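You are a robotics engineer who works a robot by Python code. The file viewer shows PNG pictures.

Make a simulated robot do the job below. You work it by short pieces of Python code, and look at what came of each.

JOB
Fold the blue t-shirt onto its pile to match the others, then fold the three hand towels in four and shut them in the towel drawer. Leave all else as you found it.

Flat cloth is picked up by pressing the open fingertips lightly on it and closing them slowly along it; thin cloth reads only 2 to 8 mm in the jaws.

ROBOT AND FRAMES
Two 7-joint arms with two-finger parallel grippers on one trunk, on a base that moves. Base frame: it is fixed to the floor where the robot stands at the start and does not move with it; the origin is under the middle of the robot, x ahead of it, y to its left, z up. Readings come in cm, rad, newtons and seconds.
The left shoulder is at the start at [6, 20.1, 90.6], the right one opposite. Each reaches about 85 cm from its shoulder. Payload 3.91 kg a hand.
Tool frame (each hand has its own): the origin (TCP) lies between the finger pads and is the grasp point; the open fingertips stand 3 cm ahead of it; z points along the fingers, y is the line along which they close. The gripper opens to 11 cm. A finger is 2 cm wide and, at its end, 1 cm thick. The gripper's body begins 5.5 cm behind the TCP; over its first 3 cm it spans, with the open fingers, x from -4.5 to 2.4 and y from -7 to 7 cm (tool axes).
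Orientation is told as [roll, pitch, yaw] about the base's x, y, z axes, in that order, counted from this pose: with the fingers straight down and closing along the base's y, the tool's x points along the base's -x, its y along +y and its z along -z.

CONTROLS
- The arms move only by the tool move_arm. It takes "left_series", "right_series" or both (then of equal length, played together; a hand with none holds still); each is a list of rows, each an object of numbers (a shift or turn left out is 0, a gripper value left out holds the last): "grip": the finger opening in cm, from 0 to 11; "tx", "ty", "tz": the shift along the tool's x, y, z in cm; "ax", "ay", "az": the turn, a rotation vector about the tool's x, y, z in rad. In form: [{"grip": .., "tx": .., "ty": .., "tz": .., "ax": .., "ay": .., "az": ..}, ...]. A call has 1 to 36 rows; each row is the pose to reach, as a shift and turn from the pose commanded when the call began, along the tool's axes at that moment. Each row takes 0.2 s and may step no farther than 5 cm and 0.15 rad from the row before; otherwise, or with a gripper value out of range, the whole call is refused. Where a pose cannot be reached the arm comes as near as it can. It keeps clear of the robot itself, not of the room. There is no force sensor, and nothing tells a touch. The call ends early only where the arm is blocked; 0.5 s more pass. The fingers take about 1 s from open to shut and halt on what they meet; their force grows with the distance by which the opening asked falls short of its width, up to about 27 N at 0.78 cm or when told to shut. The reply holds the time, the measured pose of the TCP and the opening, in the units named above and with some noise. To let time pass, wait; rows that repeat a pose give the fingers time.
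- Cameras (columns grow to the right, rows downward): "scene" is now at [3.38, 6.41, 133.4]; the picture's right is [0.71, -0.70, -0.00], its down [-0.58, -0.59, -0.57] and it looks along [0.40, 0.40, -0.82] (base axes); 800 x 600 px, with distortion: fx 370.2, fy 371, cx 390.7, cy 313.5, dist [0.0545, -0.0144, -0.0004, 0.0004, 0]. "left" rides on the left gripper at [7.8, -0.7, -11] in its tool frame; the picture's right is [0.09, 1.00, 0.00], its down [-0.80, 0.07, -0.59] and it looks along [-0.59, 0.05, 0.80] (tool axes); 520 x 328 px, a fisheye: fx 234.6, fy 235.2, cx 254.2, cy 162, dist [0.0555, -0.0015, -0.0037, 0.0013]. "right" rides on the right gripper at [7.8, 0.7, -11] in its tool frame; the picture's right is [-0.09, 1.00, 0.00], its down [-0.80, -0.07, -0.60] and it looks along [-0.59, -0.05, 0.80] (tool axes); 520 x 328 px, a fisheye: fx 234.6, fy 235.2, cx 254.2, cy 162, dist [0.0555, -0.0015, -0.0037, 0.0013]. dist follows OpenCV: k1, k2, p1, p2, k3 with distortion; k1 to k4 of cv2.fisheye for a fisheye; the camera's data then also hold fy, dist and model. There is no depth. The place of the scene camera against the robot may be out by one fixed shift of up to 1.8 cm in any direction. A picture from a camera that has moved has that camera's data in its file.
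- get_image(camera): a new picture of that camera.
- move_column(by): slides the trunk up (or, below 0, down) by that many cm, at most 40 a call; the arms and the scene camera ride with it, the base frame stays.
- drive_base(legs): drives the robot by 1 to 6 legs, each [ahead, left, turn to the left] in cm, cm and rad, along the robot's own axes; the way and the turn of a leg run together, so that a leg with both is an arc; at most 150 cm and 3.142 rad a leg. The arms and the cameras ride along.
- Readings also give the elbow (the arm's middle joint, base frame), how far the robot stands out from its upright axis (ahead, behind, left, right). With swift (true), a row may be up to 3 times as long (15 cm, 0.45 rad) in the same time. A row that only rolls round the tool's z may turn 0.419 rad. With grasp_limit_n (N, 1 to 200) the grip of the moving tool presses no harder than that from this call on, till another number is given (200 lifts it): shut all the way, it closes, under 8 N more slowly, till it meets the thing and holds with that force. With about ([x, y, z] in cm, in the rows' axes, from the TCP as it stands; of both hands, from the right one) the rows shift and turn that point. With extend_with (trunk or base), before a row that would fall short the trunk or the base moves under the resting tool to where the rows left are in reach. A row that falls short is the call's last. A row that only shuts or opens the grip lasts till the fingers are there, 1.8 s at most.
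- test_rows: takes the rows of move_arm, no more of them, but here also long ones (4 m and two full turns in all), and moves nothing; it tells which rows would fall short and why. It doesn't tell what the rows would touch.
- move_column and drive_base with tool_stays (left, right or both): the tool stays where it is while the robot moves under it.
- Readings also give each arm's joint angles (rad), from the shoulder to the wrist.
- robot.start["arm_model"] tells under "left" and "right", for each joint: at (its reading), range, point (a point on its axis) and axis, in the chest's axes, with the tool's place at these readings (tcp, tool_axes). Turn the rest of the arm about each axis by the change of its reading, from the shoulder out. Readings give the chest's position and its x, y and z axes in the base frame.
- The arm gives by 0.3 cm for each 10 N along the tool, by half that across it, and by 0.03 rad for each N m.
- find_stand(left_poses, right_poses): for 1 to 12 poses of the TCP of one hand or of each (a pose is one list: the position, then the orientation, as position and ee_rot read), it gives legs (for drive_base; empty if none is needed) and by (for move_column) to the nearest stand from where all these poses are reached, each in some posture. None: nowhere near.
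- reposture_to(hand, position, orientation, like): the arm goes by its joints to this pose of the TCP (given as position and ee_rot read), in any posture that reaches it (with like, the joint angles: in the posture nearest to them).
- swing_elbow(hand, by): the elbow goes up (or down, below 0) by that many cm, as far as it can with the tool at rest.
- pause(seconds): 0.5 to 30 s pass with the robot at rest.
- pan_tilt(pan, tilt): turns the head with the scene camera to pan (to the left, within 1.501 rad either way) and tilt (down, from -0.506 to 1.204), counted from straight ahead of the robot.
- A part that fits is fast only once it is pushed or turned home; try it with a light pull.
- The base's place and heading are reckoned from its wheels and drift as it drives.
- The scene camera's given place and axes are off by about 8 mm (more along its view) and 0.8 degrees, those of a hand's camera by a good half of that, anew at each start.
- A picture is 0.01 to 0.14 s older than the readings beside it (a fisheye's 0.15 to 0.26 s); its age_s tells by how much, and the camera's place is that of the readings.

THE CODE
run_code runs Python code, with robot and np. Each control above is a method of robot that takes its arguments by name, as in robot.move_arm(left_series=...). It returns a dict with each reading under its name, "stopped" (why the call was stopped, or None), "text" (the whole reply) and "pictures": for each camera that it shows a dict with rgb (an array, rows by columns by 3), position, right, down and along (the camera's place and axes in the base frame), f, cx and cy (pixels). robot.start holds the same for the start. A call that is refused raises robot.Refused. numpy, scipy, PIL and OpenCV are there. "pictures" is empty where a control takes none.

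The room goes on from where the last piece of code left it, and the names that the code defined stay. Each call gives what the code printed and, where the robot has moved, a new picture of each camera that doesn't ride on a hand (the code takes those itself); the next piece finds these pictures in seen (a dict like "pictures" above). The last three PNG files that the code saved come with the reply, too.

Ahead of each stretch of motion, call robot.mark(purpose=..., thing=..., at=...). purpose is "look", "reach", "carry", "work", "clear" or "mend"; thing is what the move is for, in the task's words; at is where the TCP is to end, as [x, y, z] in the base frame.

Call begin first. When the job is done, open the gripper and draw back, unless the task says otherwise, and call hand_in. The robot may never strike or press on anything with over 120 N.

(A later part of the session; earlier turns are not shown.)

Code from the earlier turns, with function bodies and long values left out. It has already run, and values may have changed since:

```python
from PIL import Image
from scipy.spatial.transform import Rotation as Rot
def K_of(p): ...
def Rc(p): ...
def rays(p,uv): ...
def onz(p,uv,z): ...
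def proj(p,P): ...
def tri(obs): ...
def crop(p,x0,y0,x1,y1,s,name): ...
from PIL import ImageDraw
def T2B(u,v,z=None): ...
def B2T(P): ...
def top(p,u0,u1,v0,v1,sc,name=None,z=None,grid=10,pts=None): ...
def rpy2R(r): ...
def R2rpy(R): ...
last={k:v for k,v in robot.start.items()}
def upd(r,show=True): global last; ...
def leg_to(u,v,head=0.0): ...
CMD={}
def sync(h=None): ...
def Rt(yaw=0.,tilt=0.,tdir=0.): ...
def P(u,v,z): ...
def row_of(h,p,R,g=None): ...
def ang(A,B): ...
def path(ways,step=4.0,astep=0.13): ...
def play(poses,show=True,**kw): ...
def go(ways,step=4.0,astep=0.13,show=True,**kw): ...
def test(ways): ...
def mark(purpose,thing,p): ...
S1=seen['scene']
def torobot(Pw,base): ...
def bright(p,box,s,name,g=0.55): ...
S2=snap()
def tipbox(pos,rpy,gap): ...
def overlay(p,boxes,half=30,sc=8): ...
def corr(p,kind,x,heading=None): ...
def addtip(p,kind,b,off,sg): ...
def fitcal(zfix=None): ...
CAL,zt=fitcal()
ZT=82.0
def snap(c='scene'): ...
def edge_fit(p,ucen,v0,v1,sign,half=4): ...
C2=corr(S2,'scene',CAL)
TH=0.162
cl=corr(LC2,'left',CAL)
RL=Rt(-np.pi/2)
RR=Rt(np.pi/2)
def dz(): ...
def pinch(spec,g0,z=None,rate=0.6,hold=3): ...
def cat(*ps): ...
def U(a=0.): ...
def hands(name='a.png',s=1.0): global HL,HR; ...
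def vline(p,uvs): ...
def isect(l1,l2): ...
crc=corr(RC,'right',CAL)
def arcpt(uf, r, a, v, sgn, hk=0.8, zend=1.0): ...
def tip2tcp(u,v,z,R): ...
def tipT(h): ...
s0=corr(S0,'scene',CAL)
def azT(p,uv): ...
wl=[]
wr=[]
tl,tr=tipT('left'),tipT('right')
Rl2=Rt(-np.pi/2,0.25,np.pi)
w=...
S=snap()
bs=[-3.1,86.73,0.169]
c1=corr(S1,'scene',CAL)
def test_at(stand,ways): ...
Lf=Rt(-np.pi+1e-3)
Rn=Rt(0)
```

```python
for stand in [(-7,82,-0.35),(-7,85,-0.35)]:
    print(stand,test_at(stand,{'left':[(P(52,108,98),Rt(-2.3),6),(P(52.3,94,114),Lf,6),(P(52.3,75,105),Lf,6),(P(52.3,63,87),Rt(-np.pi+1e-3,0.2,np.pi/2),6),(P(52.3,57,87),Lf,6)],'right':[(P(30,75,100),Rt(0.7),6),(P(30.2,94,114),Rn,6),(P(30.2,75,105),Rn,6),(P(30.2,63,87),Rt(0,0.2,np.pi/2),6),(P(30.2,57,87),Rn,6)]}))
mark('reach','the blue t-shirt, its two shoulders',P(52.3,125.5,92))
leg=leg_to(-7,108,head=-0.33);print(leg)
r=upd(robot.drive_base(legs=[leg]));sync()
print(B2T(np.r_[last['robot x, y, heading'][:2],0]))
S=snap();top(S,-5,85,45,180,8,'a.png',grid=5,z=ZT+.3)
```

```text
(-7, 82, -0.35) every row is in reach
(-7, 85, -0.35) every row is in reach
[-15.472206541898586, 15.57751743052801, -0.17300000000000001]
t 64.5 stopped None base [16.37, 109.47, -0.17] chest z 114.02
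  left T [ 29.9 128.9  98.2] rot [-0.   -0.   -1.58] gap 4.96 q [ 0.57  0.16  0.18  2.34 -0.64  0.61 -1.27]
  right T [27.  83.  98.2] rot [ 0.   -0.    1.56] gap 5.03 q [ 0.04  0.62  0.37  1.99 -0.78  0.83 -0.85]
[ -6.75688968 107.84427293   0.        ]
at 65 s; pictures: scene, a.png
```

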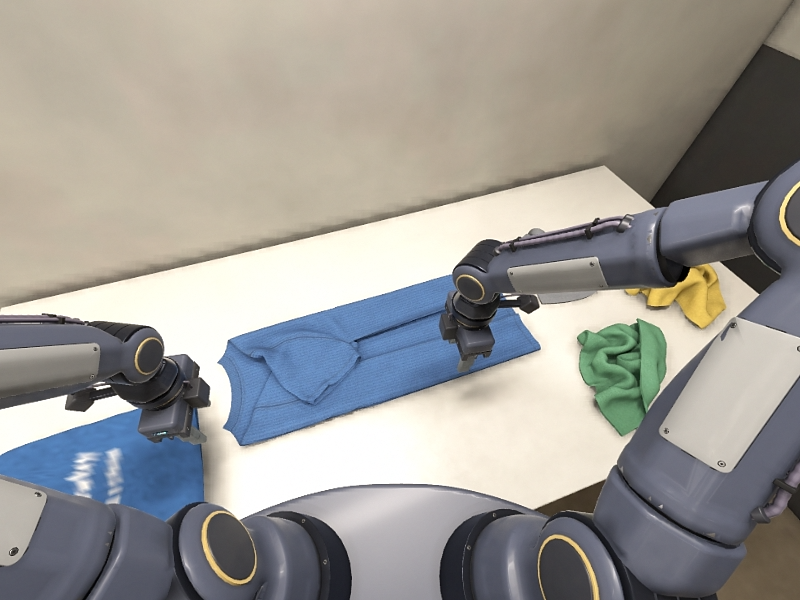

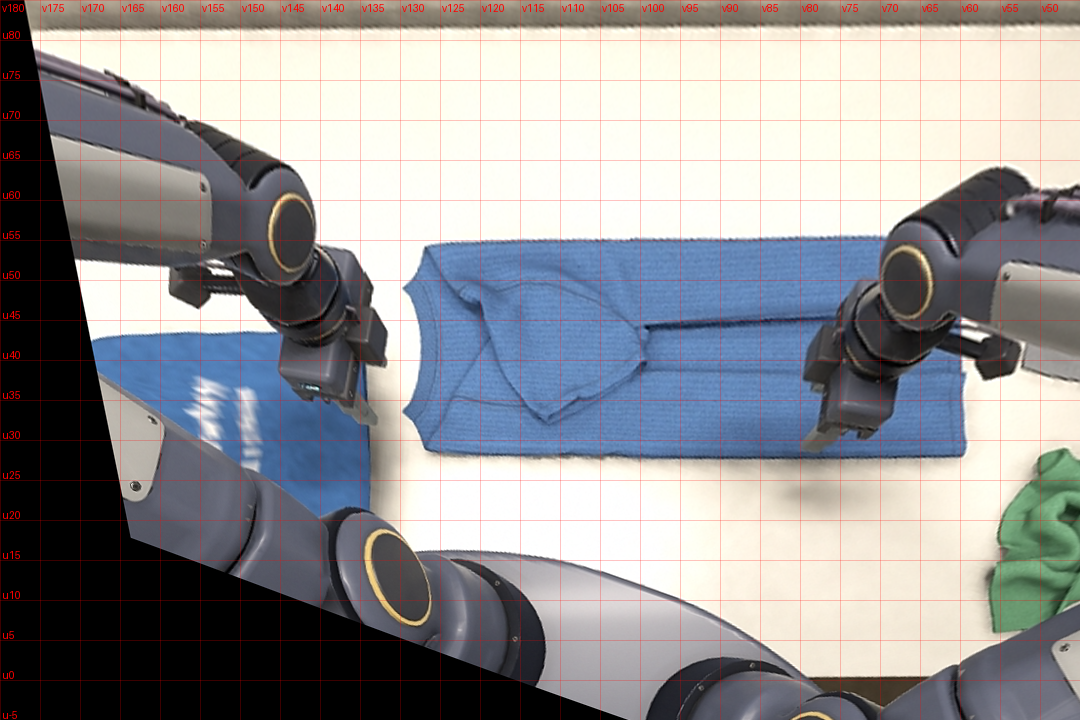

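```python
w={'left':[(P(50,127,95),Rt(-2.7),6.5),(P(52.2,126,89),Lf,6.5),(P(52.2,126,86.5),Lf,6.5)],'right':[(P(30,117,95),Rt(0.4),6.5),(P(30.9,126,89),Rn,6.5),(P(30.9,126,86.5),Rn,6.5)]}
print(test(w))
go(w,step=[4,3,1.5])
hands('b.png')
def mk(p,pts,name=None,s=2):
    im=Image.fromarray(p['rgb']).resize((p['rgb'].shape[1]*s,p['rgb'].shape[0]*s),Image.BICUBIC);d=ImageDraw.Draw(im)
    for q in proj(p,pts): d.ellipse([q[0]*s-3,q[1]*s-3,q[0]*s+3,q[1]*s+3],outline=(255,0,0))
    if name: im.save(name)
    return np.array(im)
top(HL,40,62,112,140,18,'a.png',grid=2,z=ZT+.3);top(HR,20,42,112,140,18,'c.png',grid=2,z=ZT+.3)
```

```text
every row is in reach
t 68.5 stopped None base [16.38, 109.46, -0.17] chest z 114.07
  left T [ 52.2 126.   86.6] rot [ 0.   -0.   -2.97] gap 6.44 q [ 0.62  0.91  0.36  1.51 -0.88  0.82 -2.57]
  right T [ 30.9 126.   86.2] rot [0.   0.   0.16] gap 6.55 q [-1.    1.49  0.13  1.1  -0.39  0.9   1.  ]
at 69 s; pictures: scene, b.png, a.png, c.png
```

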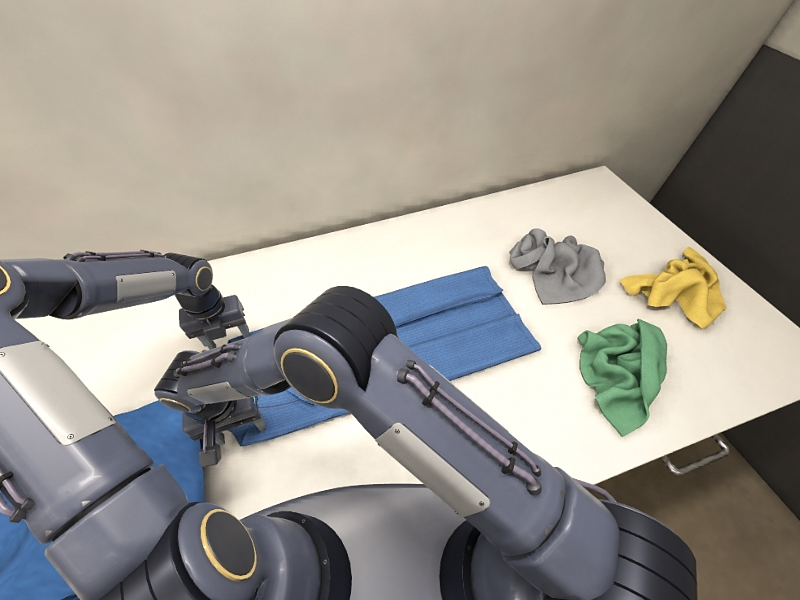

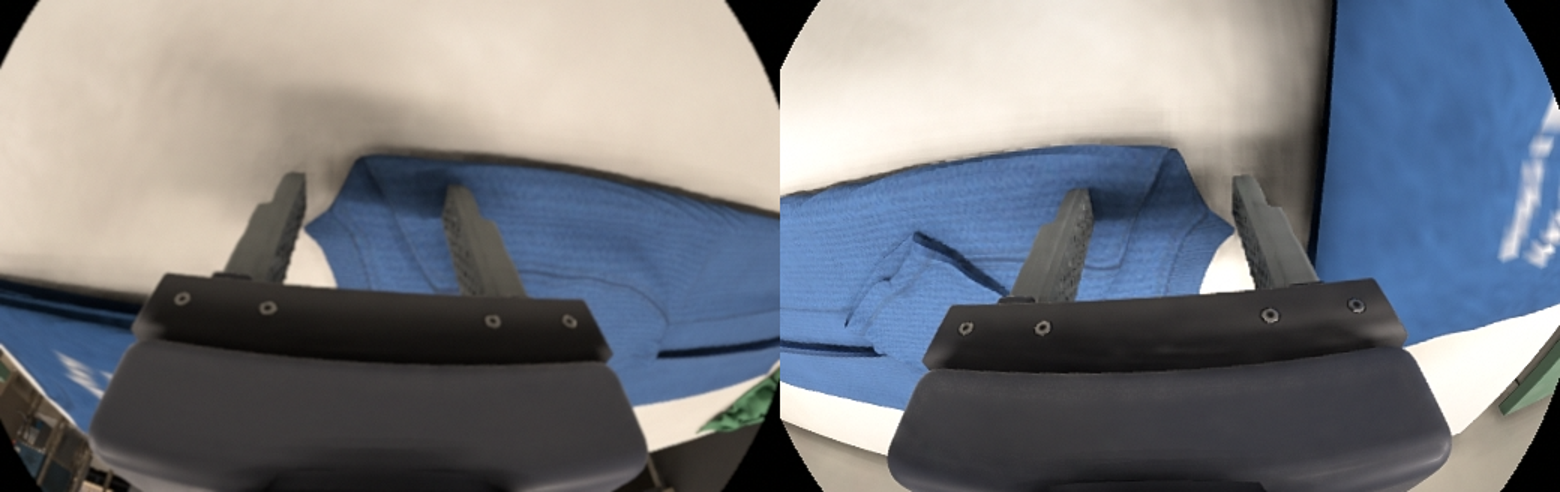

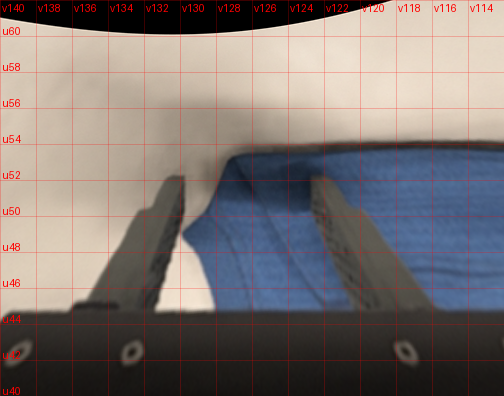

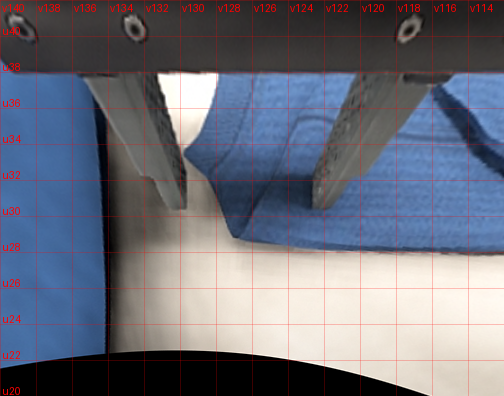

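```python
Lf2=Rt(-np.pi+1e-3,0.04,-np.pi/2);Rn2=Rt(0,0.04,-np.pi/2)
mark('work','fold the blue t-shirt in half',P(51.7,63,87))
go({'left':[(P(51.7,126.1,85.0),Lf2,6.5)],'right':[(P(30.7,126.1,85.0),Rn2,6.5)]},step=0.6,show=False);print(dz())
V=U(np.pi/2)
play(pinch({'left':-V,'right':-V},6.5,z=85.1,rate=0.65))
VF=93.4;rad=123.0-VF
def arcv(vf,r,a,u,sgn,hk=0.8,zend=1.0): 
    v,u_,z=arcpt(vf,r,a,u,sgn,hk,zend);return (u_,v,z)
wl=[];wr=[]
for a in np.linspace(0.25,1.25,5):
    wl.append((tip2tcp(*arcv(VF,rad,a,51.7,-1,0.72),Lf),Lf,0));wr.append((tip2tcp(*arcv(VF,rad,a,30.7,-1,0.72),Rn),Rn,0))
go({'left':wl,'right':wr},step=3)
hands('b.png')
```

```text
{'left': np.float64(0.24), 'right': np.float64(0.23)}
t 72.3 stopped None base [16.38, 109.47, -0.17] chest z 114.15
  left T [ 51.6 123.1  85.4] rot [ 0.05  0.   -2.98] gap 0.74 q [ 0.59  0.94  0.37  1.52 -0.89  0.78 -2.53]
  right T [ 30.8 123.2  85.5] rot [-0.04 -0.    0.16] gap 0.66 q [-0.99  1.47  0.1   1.18 -0.41  0.87  1.  ]
t 76.0 stopped None base [16.38, 109.46, -0.17] chest z 113.96
  left T [ 51.6 102.8 105.6] rot [ 0.   -0.   -2.98] gap 0.65 q [ 0.08  0.84  0.48  1.25 -0.72  1.3  -2.27]
  right T [ 30.6 102.7 105.5] rot [-0.   -0.    0.16] gap 0.39 q [-0.67  0.73  0.14  1.69 -0.4   1.02  0.72]
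at 76 s; pictures: scene, b.png
```

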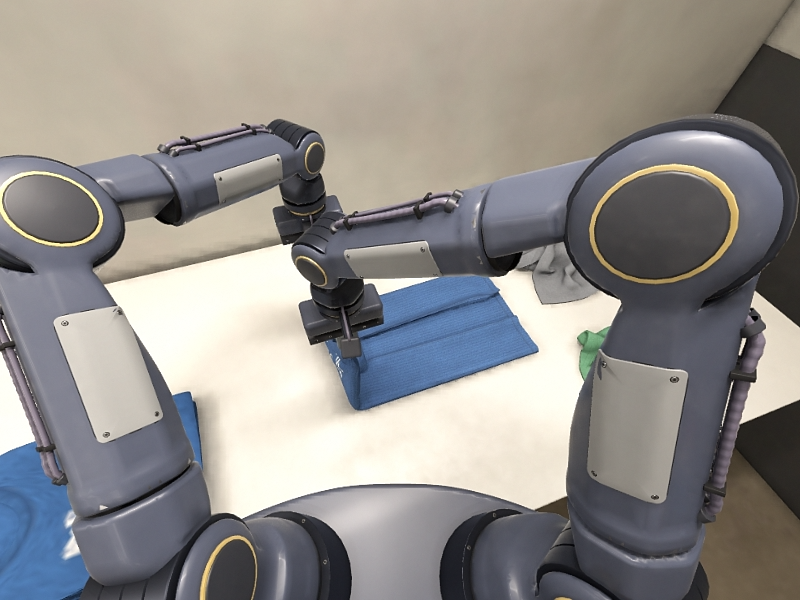

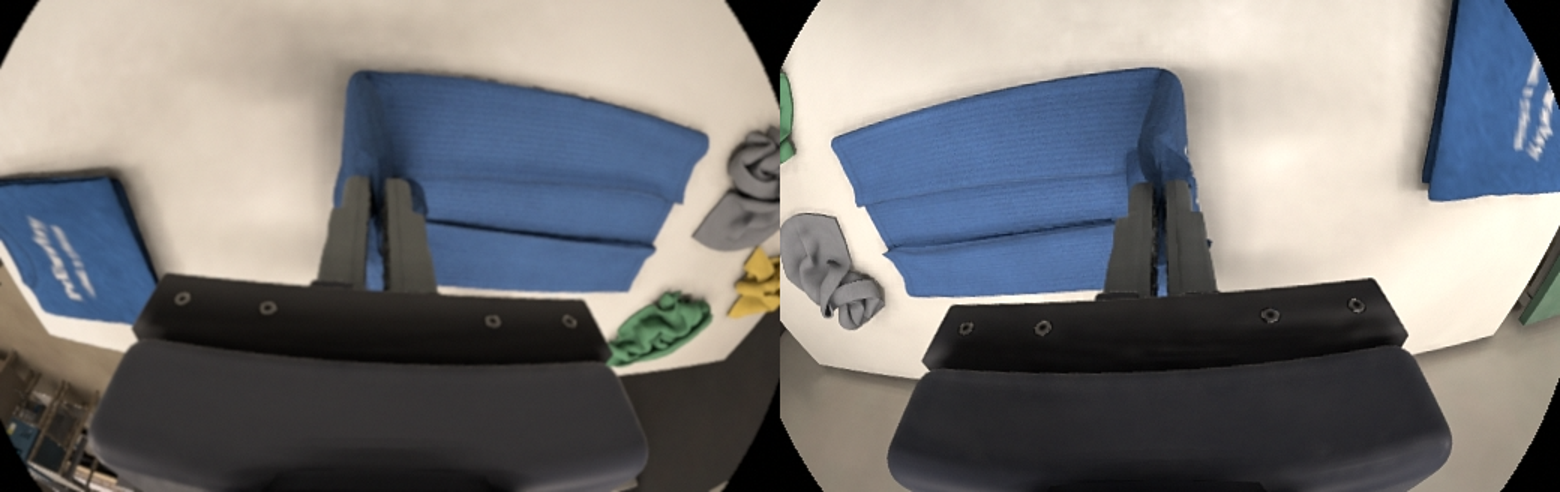

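```python
leg=leg_to(-6.8,84,head=-0.332);print(leg)
r=upd(robot.drive_base(legs=[leg]));sync()
print(B2T(np.r_[last['robot x, y, heading'][:2],0]))
hands('b.png')
top(HL,22,62,50,100,12,'a.png',grid=2,z=ZT+.3);top(HR,22,62,50,100,12,'c.png',grid=2,z=ZT+.3)
```

```text
[7.719366469148693, -22.548080716124616, 0.0]
t 78.1 stopped None base [19.39, 85.54, -0.174] chest z 114.12
  left T [ 51.5  78.5 105.5] rot [-0.    0.   -2.98] gap 0.65 q [ 0.08  0.84  0.48  1.25 -0.72  1.3  -2.27]
  right T [ 30.4  78.5 105.5] rot [-0.    0.    0.16] gap 0.39 q [-0.67  0.73  0.14  1.69 -0.4   1.02  0.72]
[-7.63615725 83.74049338  0.        ]
at 78 s; pictures: scene, b.png, a.png, c.png
```

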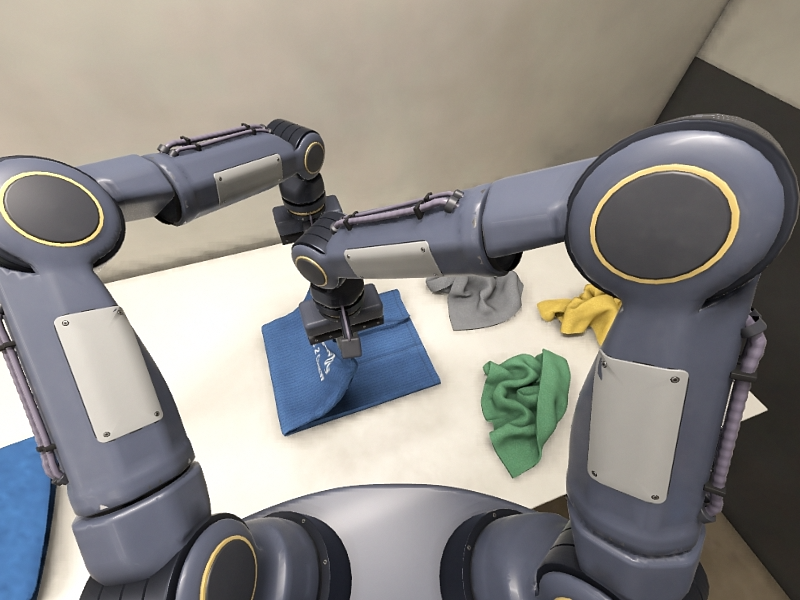

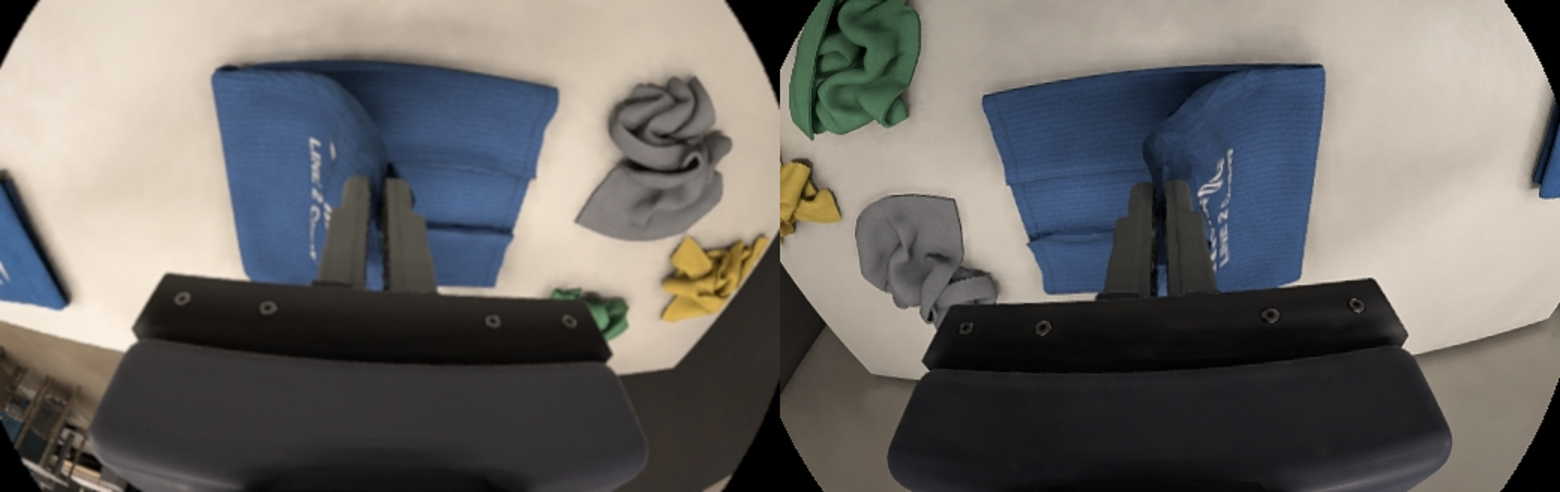

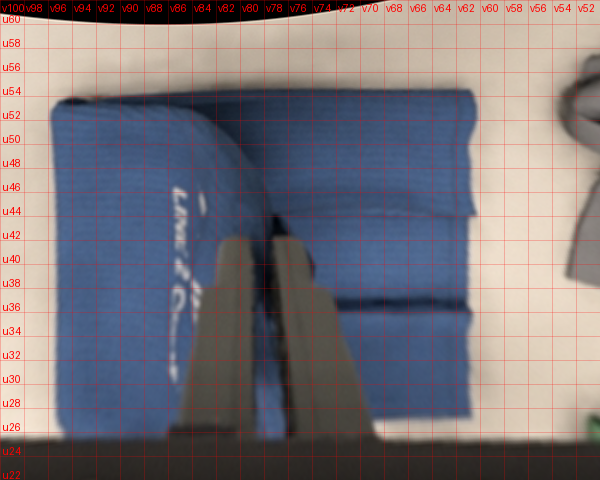

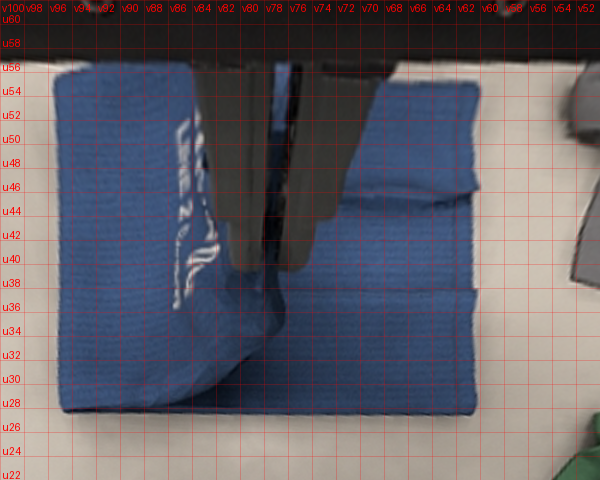

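```python
wl=[];wr=[]
for (v,z,t) in [(73,98,0.08),(68.5,92,0.16),(65.8,87.5,0.24),(65,84.3,0.3)]:
    Rl=Rt(-np.pi+1e-3,t,np.pi/2);Rr=Rt(0,t,np.pi/2)
    wl.append((tip2tcp(51.7,v,z,Rl),Rl,0));wr.append((tip2tcp(30.6,v,z,Rr),Rr,0))
print(test({'left':wl,'right':wr}))
go({'left':wl,'right':wr},step=[3,3,2.5,1.5])
hands('b.png');S=snap();top(S,15,65,45,105,14,'a.png',grid=5,z=ZT+1)
```

```text
every row is in reach
t 81.2 stopped None base [19.39, 85.55, -0.174] chest z 114.0
  left T [51.5 64.  87.2] rot [-0.3  -0.   -2.98] gap 0.64 q [-0.29  1.61  0.3   0.43 -0.85  1.51 -2.22]
  right T [30.7 64.  87.2] rot [ 0.3  -0.    0.16] gap 0.39 q [-0.01  0.96  0.17  1.84 -0.41  0.49  0.17]
at 82 s; pictures: scene, b.png, a.png
```

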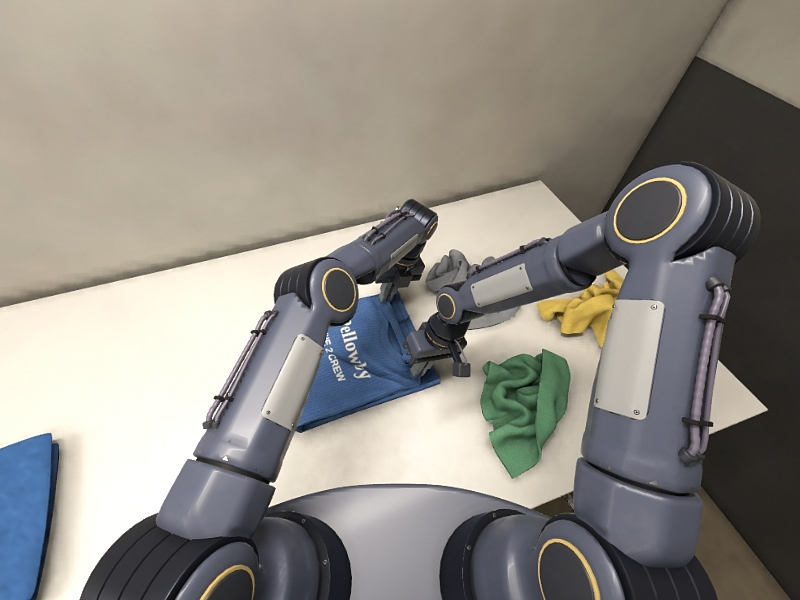

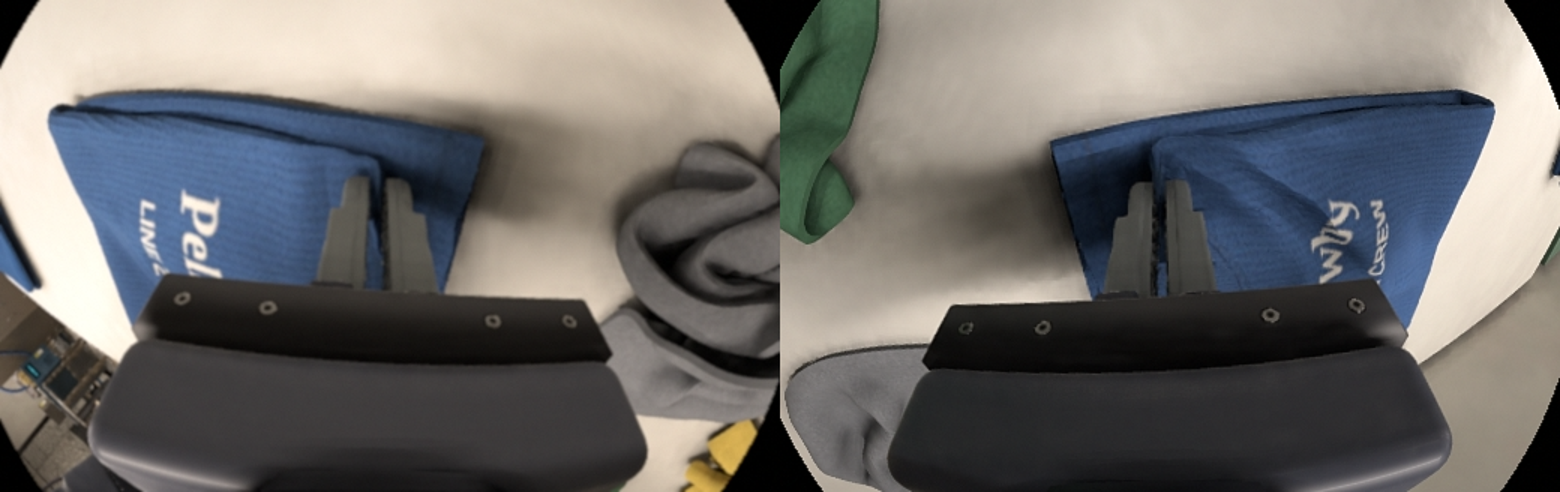

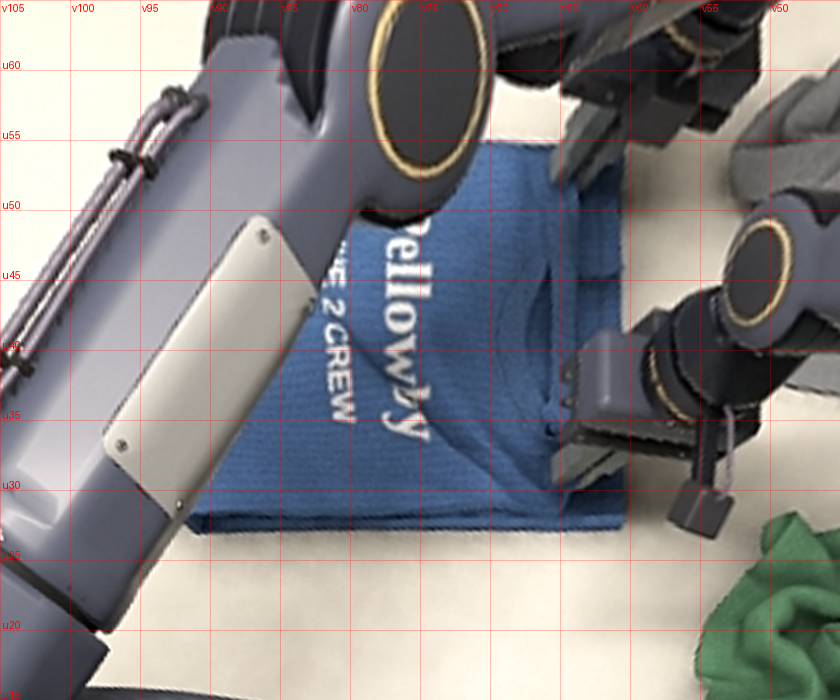

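```python
mark('clear','the blue t-shirt, collar end',P(51.5,62,89))
def both(f): return {'left':f(51.7,Lf,'left'),'right':f(30.6,Rn,'right')}
w=both(lambda u,R,h:[(tip2tcp(u,64.4,84.3,CMD[h][1]),None,1.8),(tip2tcp(u,63.2,84.2,R),R,3.5),(P(u,58,86.9),R,3.5),(P(u,59.5,90),R,5),(P(u,62,90),R,7.5)])
print(test(w))
go(w,step=[0.3,0.7,1.3,1.6,1.3])
hands('b.png');S=snap();top(S,15,65,45,105,14,'a.png',grid=5,z=ZT+1)
Image.fromarray(np.hstack([top(HL,40,62,50,76,22,'t.png',grid=2,z=ZT+.8)*0+np.array(Image.open('t.png')),top(HR,20,42,50,76,22,'t.png',grid=2,z=ZT+.8)*0+np.array(Image.open('t.png'))])).save('c.png')
import os;os.remove('t.png')
```

```text
every row is in reach
t 85.6 stopped None base [19.39, 85.55, -0.174] chest z 113.97
  left T [51.6 61.9 90.1] rot [ 0.    0.   -2.98] gap 7.46 q [-0.18  1.42  0.42  0.74 -0.81  1.24 -2.17]
  right T [30.6 62.1 90. ] rot [-0.   -0.    0.16] gap 7.49 q [-0.35  0.89 -0.11  1.87 -0.51  0.54  0.41]
at 86 s; pictures: scene, b.png, a.png, c.png
```

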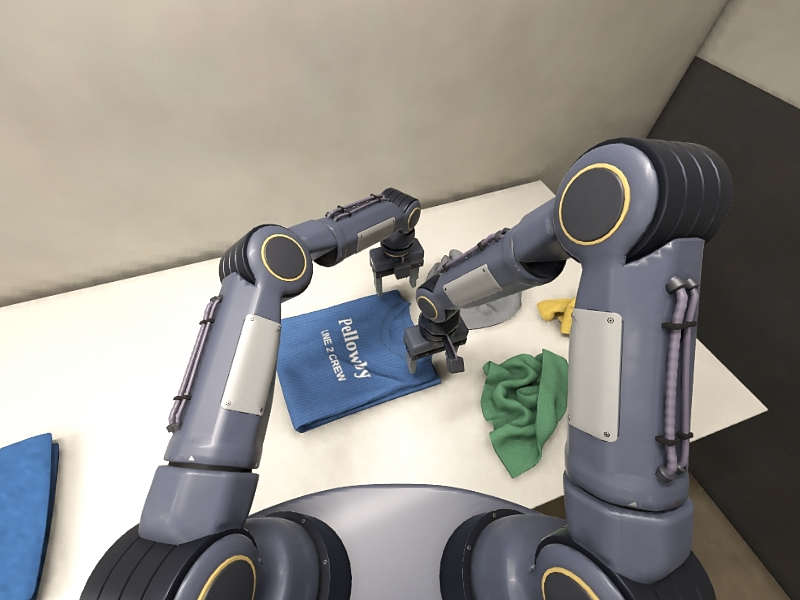

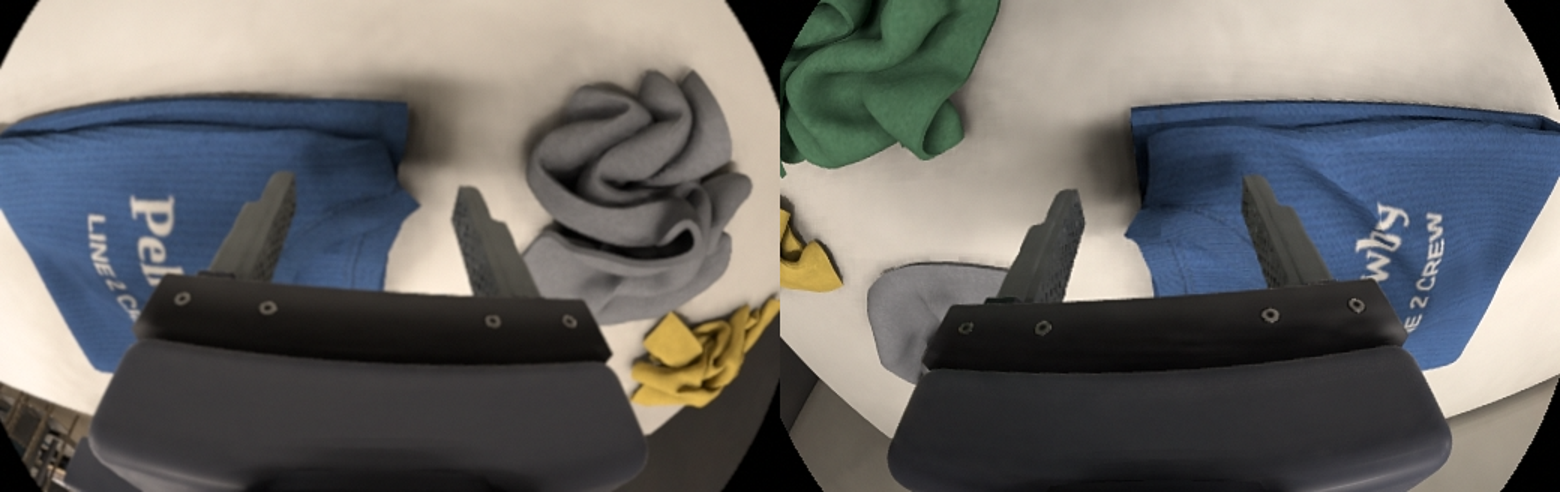

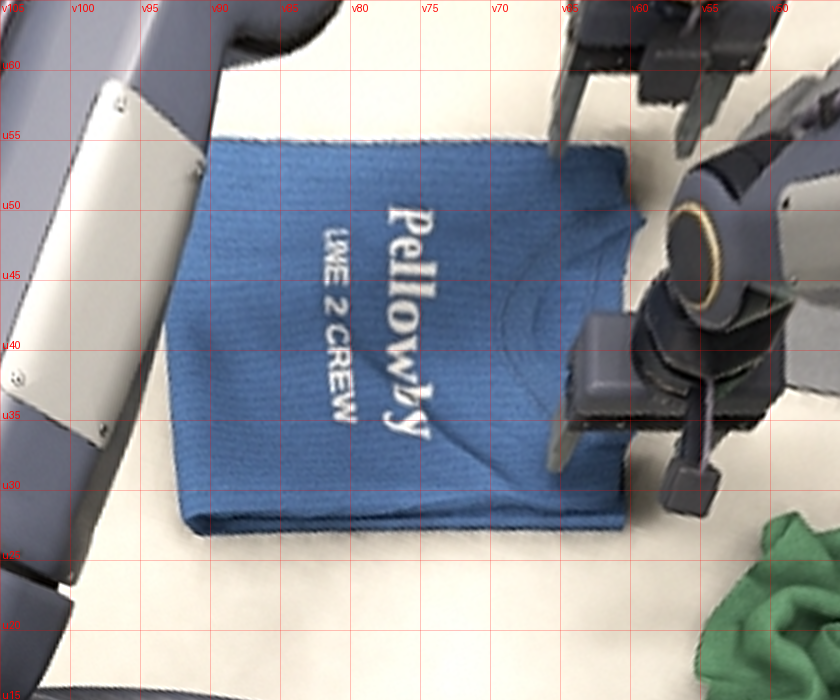

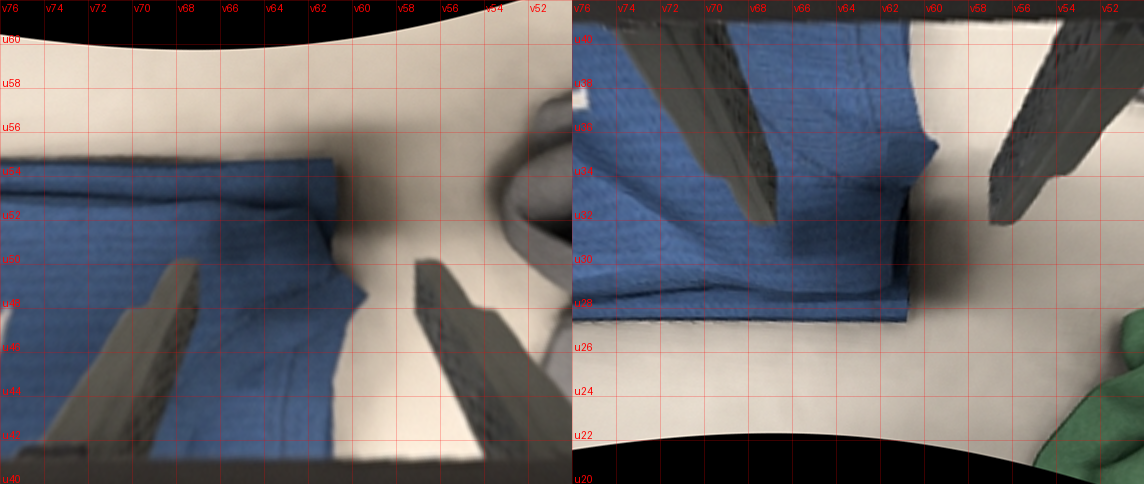

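```python
def scoop(h,inner_uv,dirn,yaw,g0,gend,t0,t1,zsurf,press=0.25,rate=0.6,hold=3):
    """inner finger stays at inner_uv; outer finger starts g0 away and slides along table direction dirn toward it"""
    n=int(np.ceil(g0/rate));out=[];d=U(dirn)
    def pose(g,t):
        R=Rt(yaw,t,dirn);e=R[:,1]*np.sign(R[:,1]@d)
        pin=P(inner_uv[0],inner_uv[1],0);p=pin-e*g/2-3*R[:,2]
        zo=(p-e*(g/2+0.7)+3*R[:,2])[2];p[2]+=zsurf-press-zo
        return p,R
    start=pose(g0,t0)
    for k in range(1,n+1):
        g=g0*(1-k/n);ge=max(gend,g0*(1-(k-1)/n));p,R=pose(ge,t0+(t1-t0)*k/n);out.append((p,R,g))
    out+=[(*pose(gend,t1),0.)]*hold
    return start,out
sl,pl=scoop('left',(51.2,67.2),np.pi/2,-np.pi+1e-3,7.5,1.4,0.08,0.14,82.2)
sr,pr=scoop('right',(30.8,67.2),np.pi/2,0,7.5,1.4,0.08,0.14,82.2)
mark('reach','the folded blue t-shirt',sl[0])
up=np.array([0,0,1.])
go({'left':[(sl[0]+1.5*up,sl[1],7.5),(sl[0],sl[1],7.5)],'right':[(sr[0]+1.5*up,sr[1],7.5),(sr[0],sr[1],7.5)]},step=[1.7,0.6]);print(dz())
hands('a.png')
play({'left':pl,'right':pr});print(dz())
mark('carry','the folded blue t-shirt',P(17,163,90))
go({'left':[(P(51.2,68.5,93),Lf,0)],'right':[(P(30.8,68.5,93),Rn,0)]},step=1.6)
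hands('b.png')
```

```text
t 87.3 stopped None base [19.39, 85.55, -0.174] chest z 113.99
  left T [51.  63.1 85.6] rot [-0.08  0.   -2.98] gap 7.46 q [-0.18  1.5   0.37  0.71 -0.83  1.23 -2.15]
  right T [30.9 63.3 85.5] rot [ 0.08 -0.01  0.16] gap 7.49 q [-0.27  1.   -0.06  1.83 -0.5   0.43  0.36]
{'left': np.float64(0.29), 'right': np.float64(0.21)}
t 90.6 stopped None base [19.39, 85.55, -0.174] chest z 114.16
  left T [51.  65.8 85.6] rot [-0.14  0.   -2.98] gap 1.17 q [-0.16  1.46  0.34  0.79 -0.85  1.23 -2.14]
  right T [30.9 65.8 85.6] rot [ 0.14 -0.01  0.16] gap 1.29 q [-0.27  1.02 -0.02  1.83 -0.46  0.43  0.37]
{'left': np.float64(0.47), 'right': np.float64(0.46)}
t 92.4 stopped None base [19.39, 85.55, -0.174] chest z 113.86
  left T [51.  68.5 93.2] rot [ 0.   -0.   -2.98] gap 1.15 q [-0.07  1.2   0.4   1.06 -0.79  1.16 -2.14]
  right T [30.9 68.5 93. ] rot [ 0.   -0.    0.17] gap 1.19 q [-0.49  0.87 -0.05  1.85 -0.48  0.63  0.53]
at 93 s; pictures: scene, a.png, b.png
```

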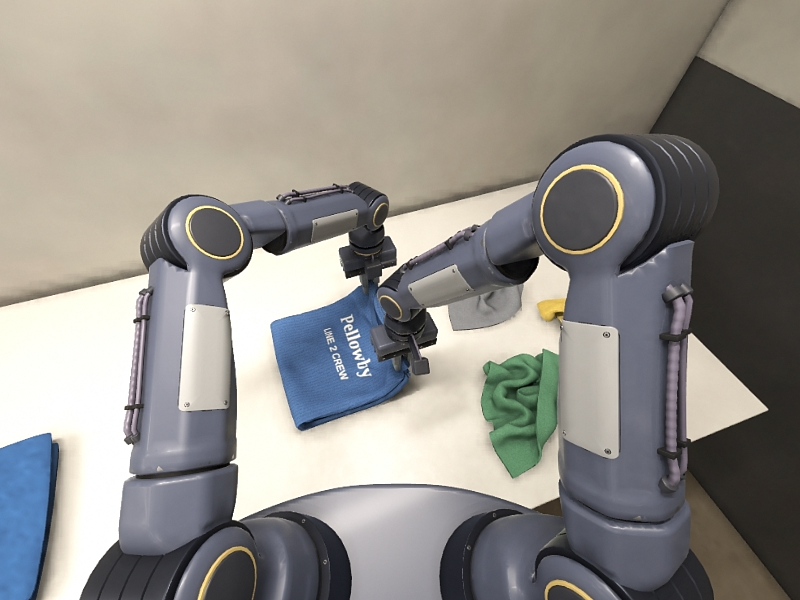

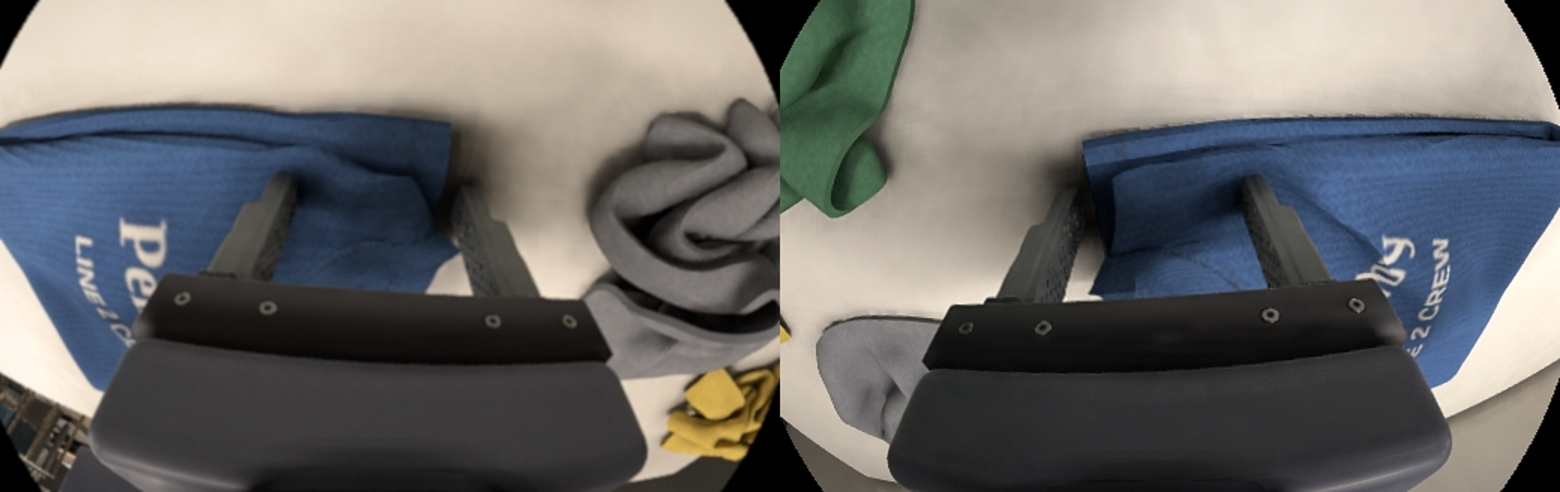

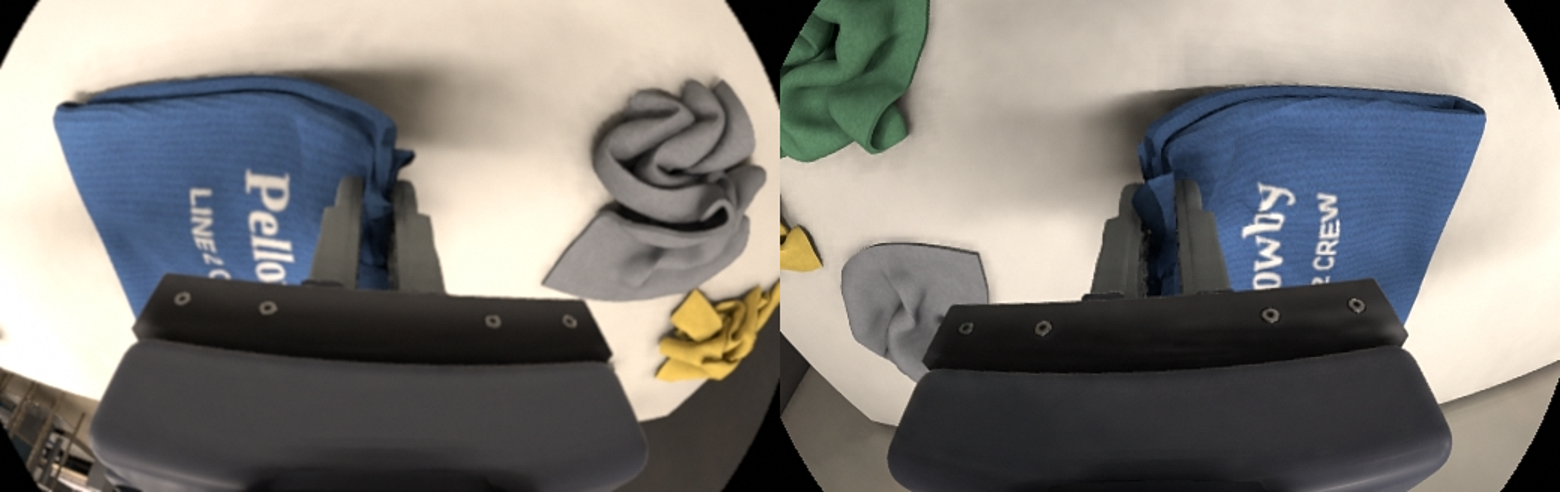

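```python
HW=10.2
def pair(uc,vc,ztip,phi,tilt=0.,tdir=0.,g=0):
    Rl=Rt(-np.pi+1e-3+phi,tilt,tdir);Rr=Rt(phi,tilt,tdir)
    return ((tip2tcp(uc+HW*np.cos(phi),vc+HW*np.sin(phi),ztip,Rl),Rl,g),(tip2tcp(uc-HW*np.cos(phi),vc-HW*np.sin(phi),ztip,Rr),Rr,g))
def pairs(L): 
    q=[pair(*a) for a in L];return {'left':[a for a,b in q],'right':[b for a,b in q]}
w=pairs([(41,73,98,0),(41,80,105,0),(41,87,111,0),(41,90,116,0.1),(40,88,117,0.4),(39,85,117,0.7),(38,81,117,1.0),(37,78,117,1.24)])
print(test(w))
go(w,step=3,astep=0.1)
hands('b.png')
L3=[(33,145,117,1.91),(31,139,117,2.3),(29.5,135,117,2.7),(29,133,116,np.pi),(29,134,110,np.pi),(28.6,148,104,np.pi),(28.2,158,94,np.pi),(28,161,88,np.pi,0.2,-np.pi/2),(28,167,88,np.pi)]
for stand in [(-11,133,0.33),(-13,133,0.4),(-9,133,0.25)]: print(stand,test_at(stand,pairs(L3)))
```

```text
every row is in reach
t 98.4 stopped None base [19.39, 85.55, -0.174] chest z 113.99
  left T [ 40.2  87.7 120.2] rot [-0.   -0.   -1.74] gap 1.07 q [ 0.06  0.27  0.4   1.57 -0.44  1.45 -1.15]
  right T [ 33.6  68.4 119.9] rot [-0.   -0.01  1.4 ] gap 1.14 q [-0.41  0.54  0.32  1.4  -0.42  1.47 -0.78]
(-11, 133, 0.33) every row is in reach
(-13, 133, 0.4) every row is in reach
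(-9, 133, 0.25) every row is in reach
at 100 s; pictures: scene, b.png
```

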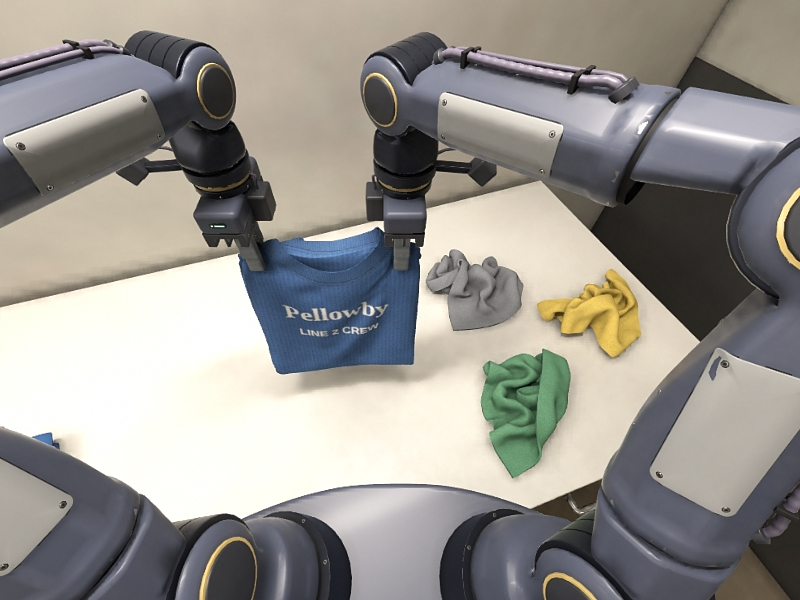

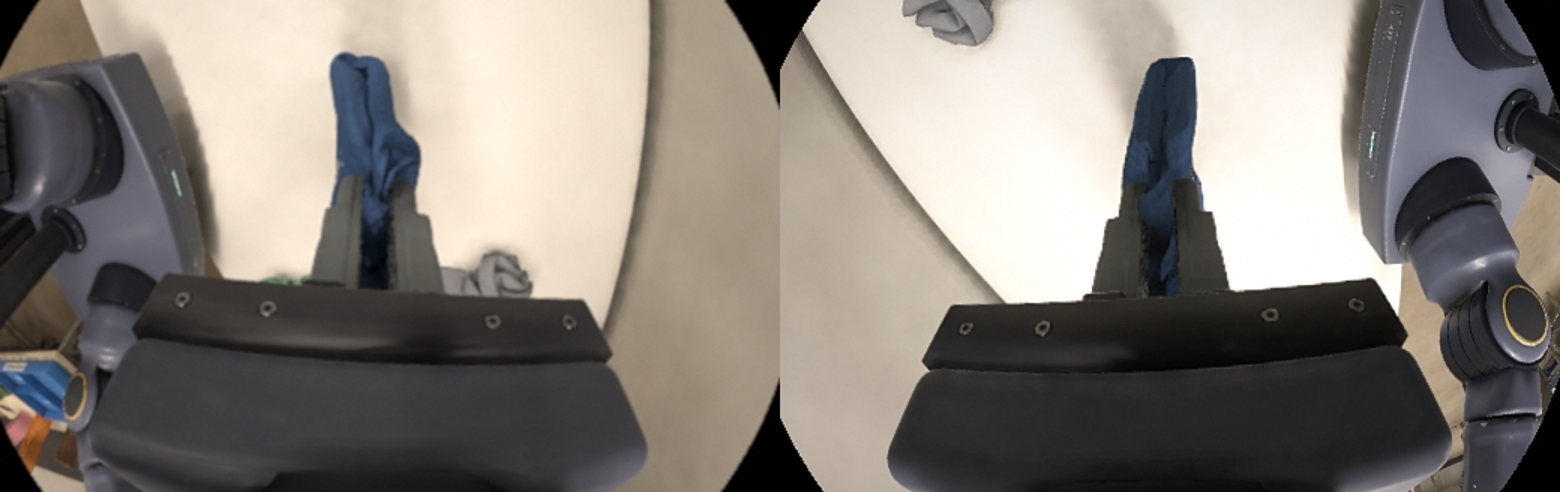

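```python
S=snap()
for a,p,b in [((276,373),HL,(358/1.5,55/1.5)),((413,364),HR,((1172-780)/1.5,58/1.5))]:
    X,e=tri([(S,a),(p,b)]);print(B2T(X).round(1),e)
leg=leg_to(-12,131.5,head=0.33);print(leg)
r=upd(robot.drive_base(legs=[leg]));sync()
print(B2T(np.r_[last['robot x, y, heading'][:2],0]))
S=snap();top(S,-5,90,110,190,10,'a.png',grid=5);hands('b.png')
```

```text
[38.  91.8 89.2] [0.73, 0.73]
[31.  66.2 88.4] [0.48, 0.48]
[-4.593102741852619, 48.63011379651647, 0.6659999999999999]
t 102.9 stopped None base [7.5, 132.02, 0.479] chest z 114.04
  left T [ 23.4 163.6 119.9] rot [-0.   -0.   -1.08] gap 1.04 q [ 0.06  0.27  0.4   1.57 -0.44  1.45 -1.15]
  right T [ 30.  144.2 119.9] rot [ 0.   -0.    2.06] gap 1.12 q [-0.41  0.54  0.32  1.4  -0.43  1.47 -0.77]
[-11.87360957 131.52968147   0.        ]
at 103 s; pictures: scene, a.png, b.png
```

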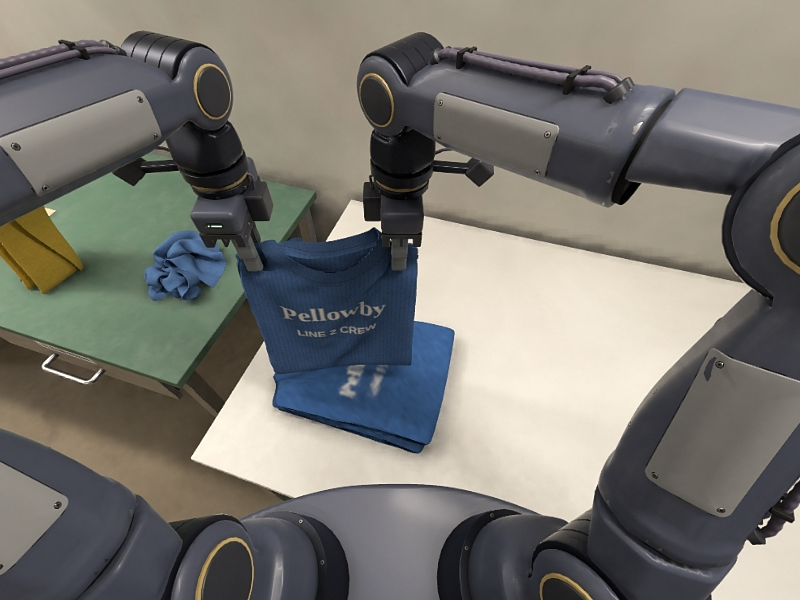

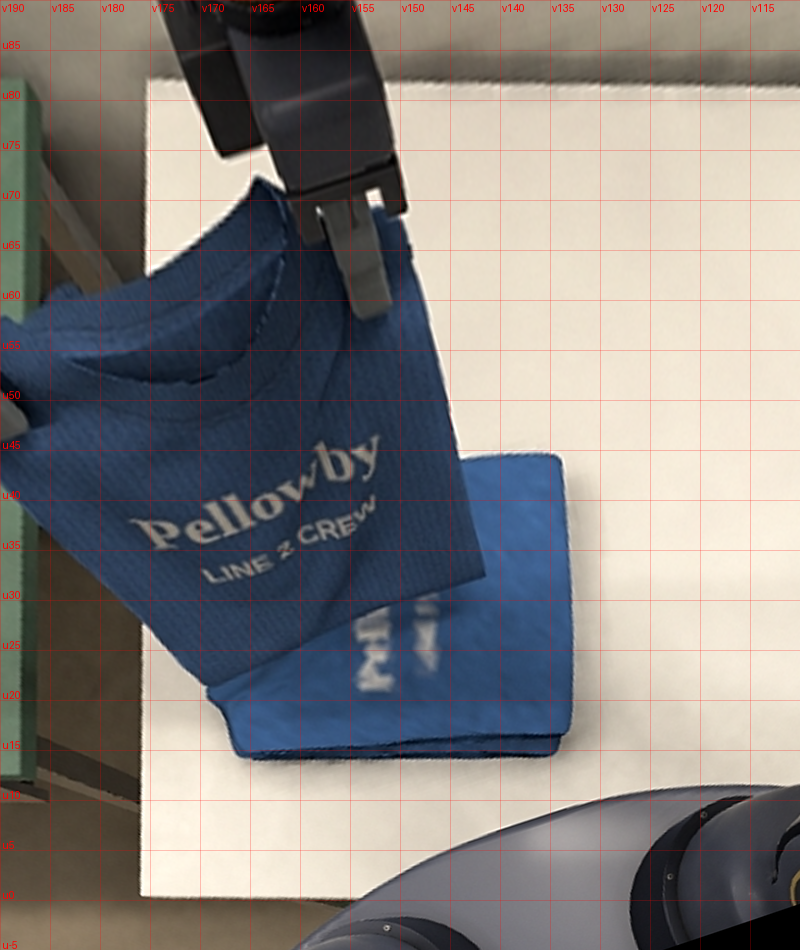

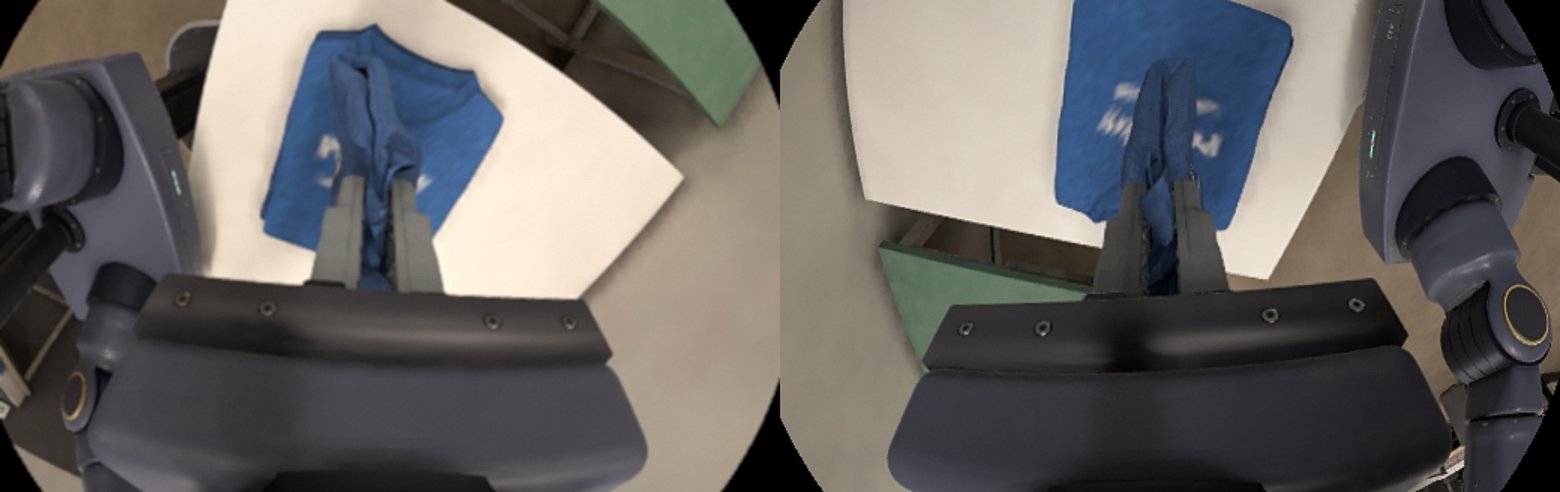

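```python
print(B2T(onz(S,[(430,444),(454,329),(277,409)],85.2)).round(1))
ph=np.pi+0.03
w=pairs([(28,147,117,2.3),(28.5,140,117,2.7),(29,135,116.5,3.0),(29,133.8,115.5,ph)])
print(test(w))
go(w,step=2.2,astep=0.09)
hands('b.png')
S=snap()
```

```text
[[ 15.8 132.9  85.2]
 [ 42.5 134.1  85.2]
 [ 13.1 163.6  85.2]]
every row is in reach
t 107.6 stopped None base [7.51, 132.01, 0.479] chest z 114.05
  left T [ 18.8 133.2 118.6] rot [ 0.01 -0.    0.19] gap 0.99 q [-0.68  0.5   0.4   1.65 -0.37  1.37  0.92]
  right T [ 39.2 133.9 118.5] rot [ 0.    0.   -2.95] gap 1.03 q [-0.01  0.52  0.49  1.37 -0.55  1.49 -2.29]
at 108 s; pictures: scene, b.png
```

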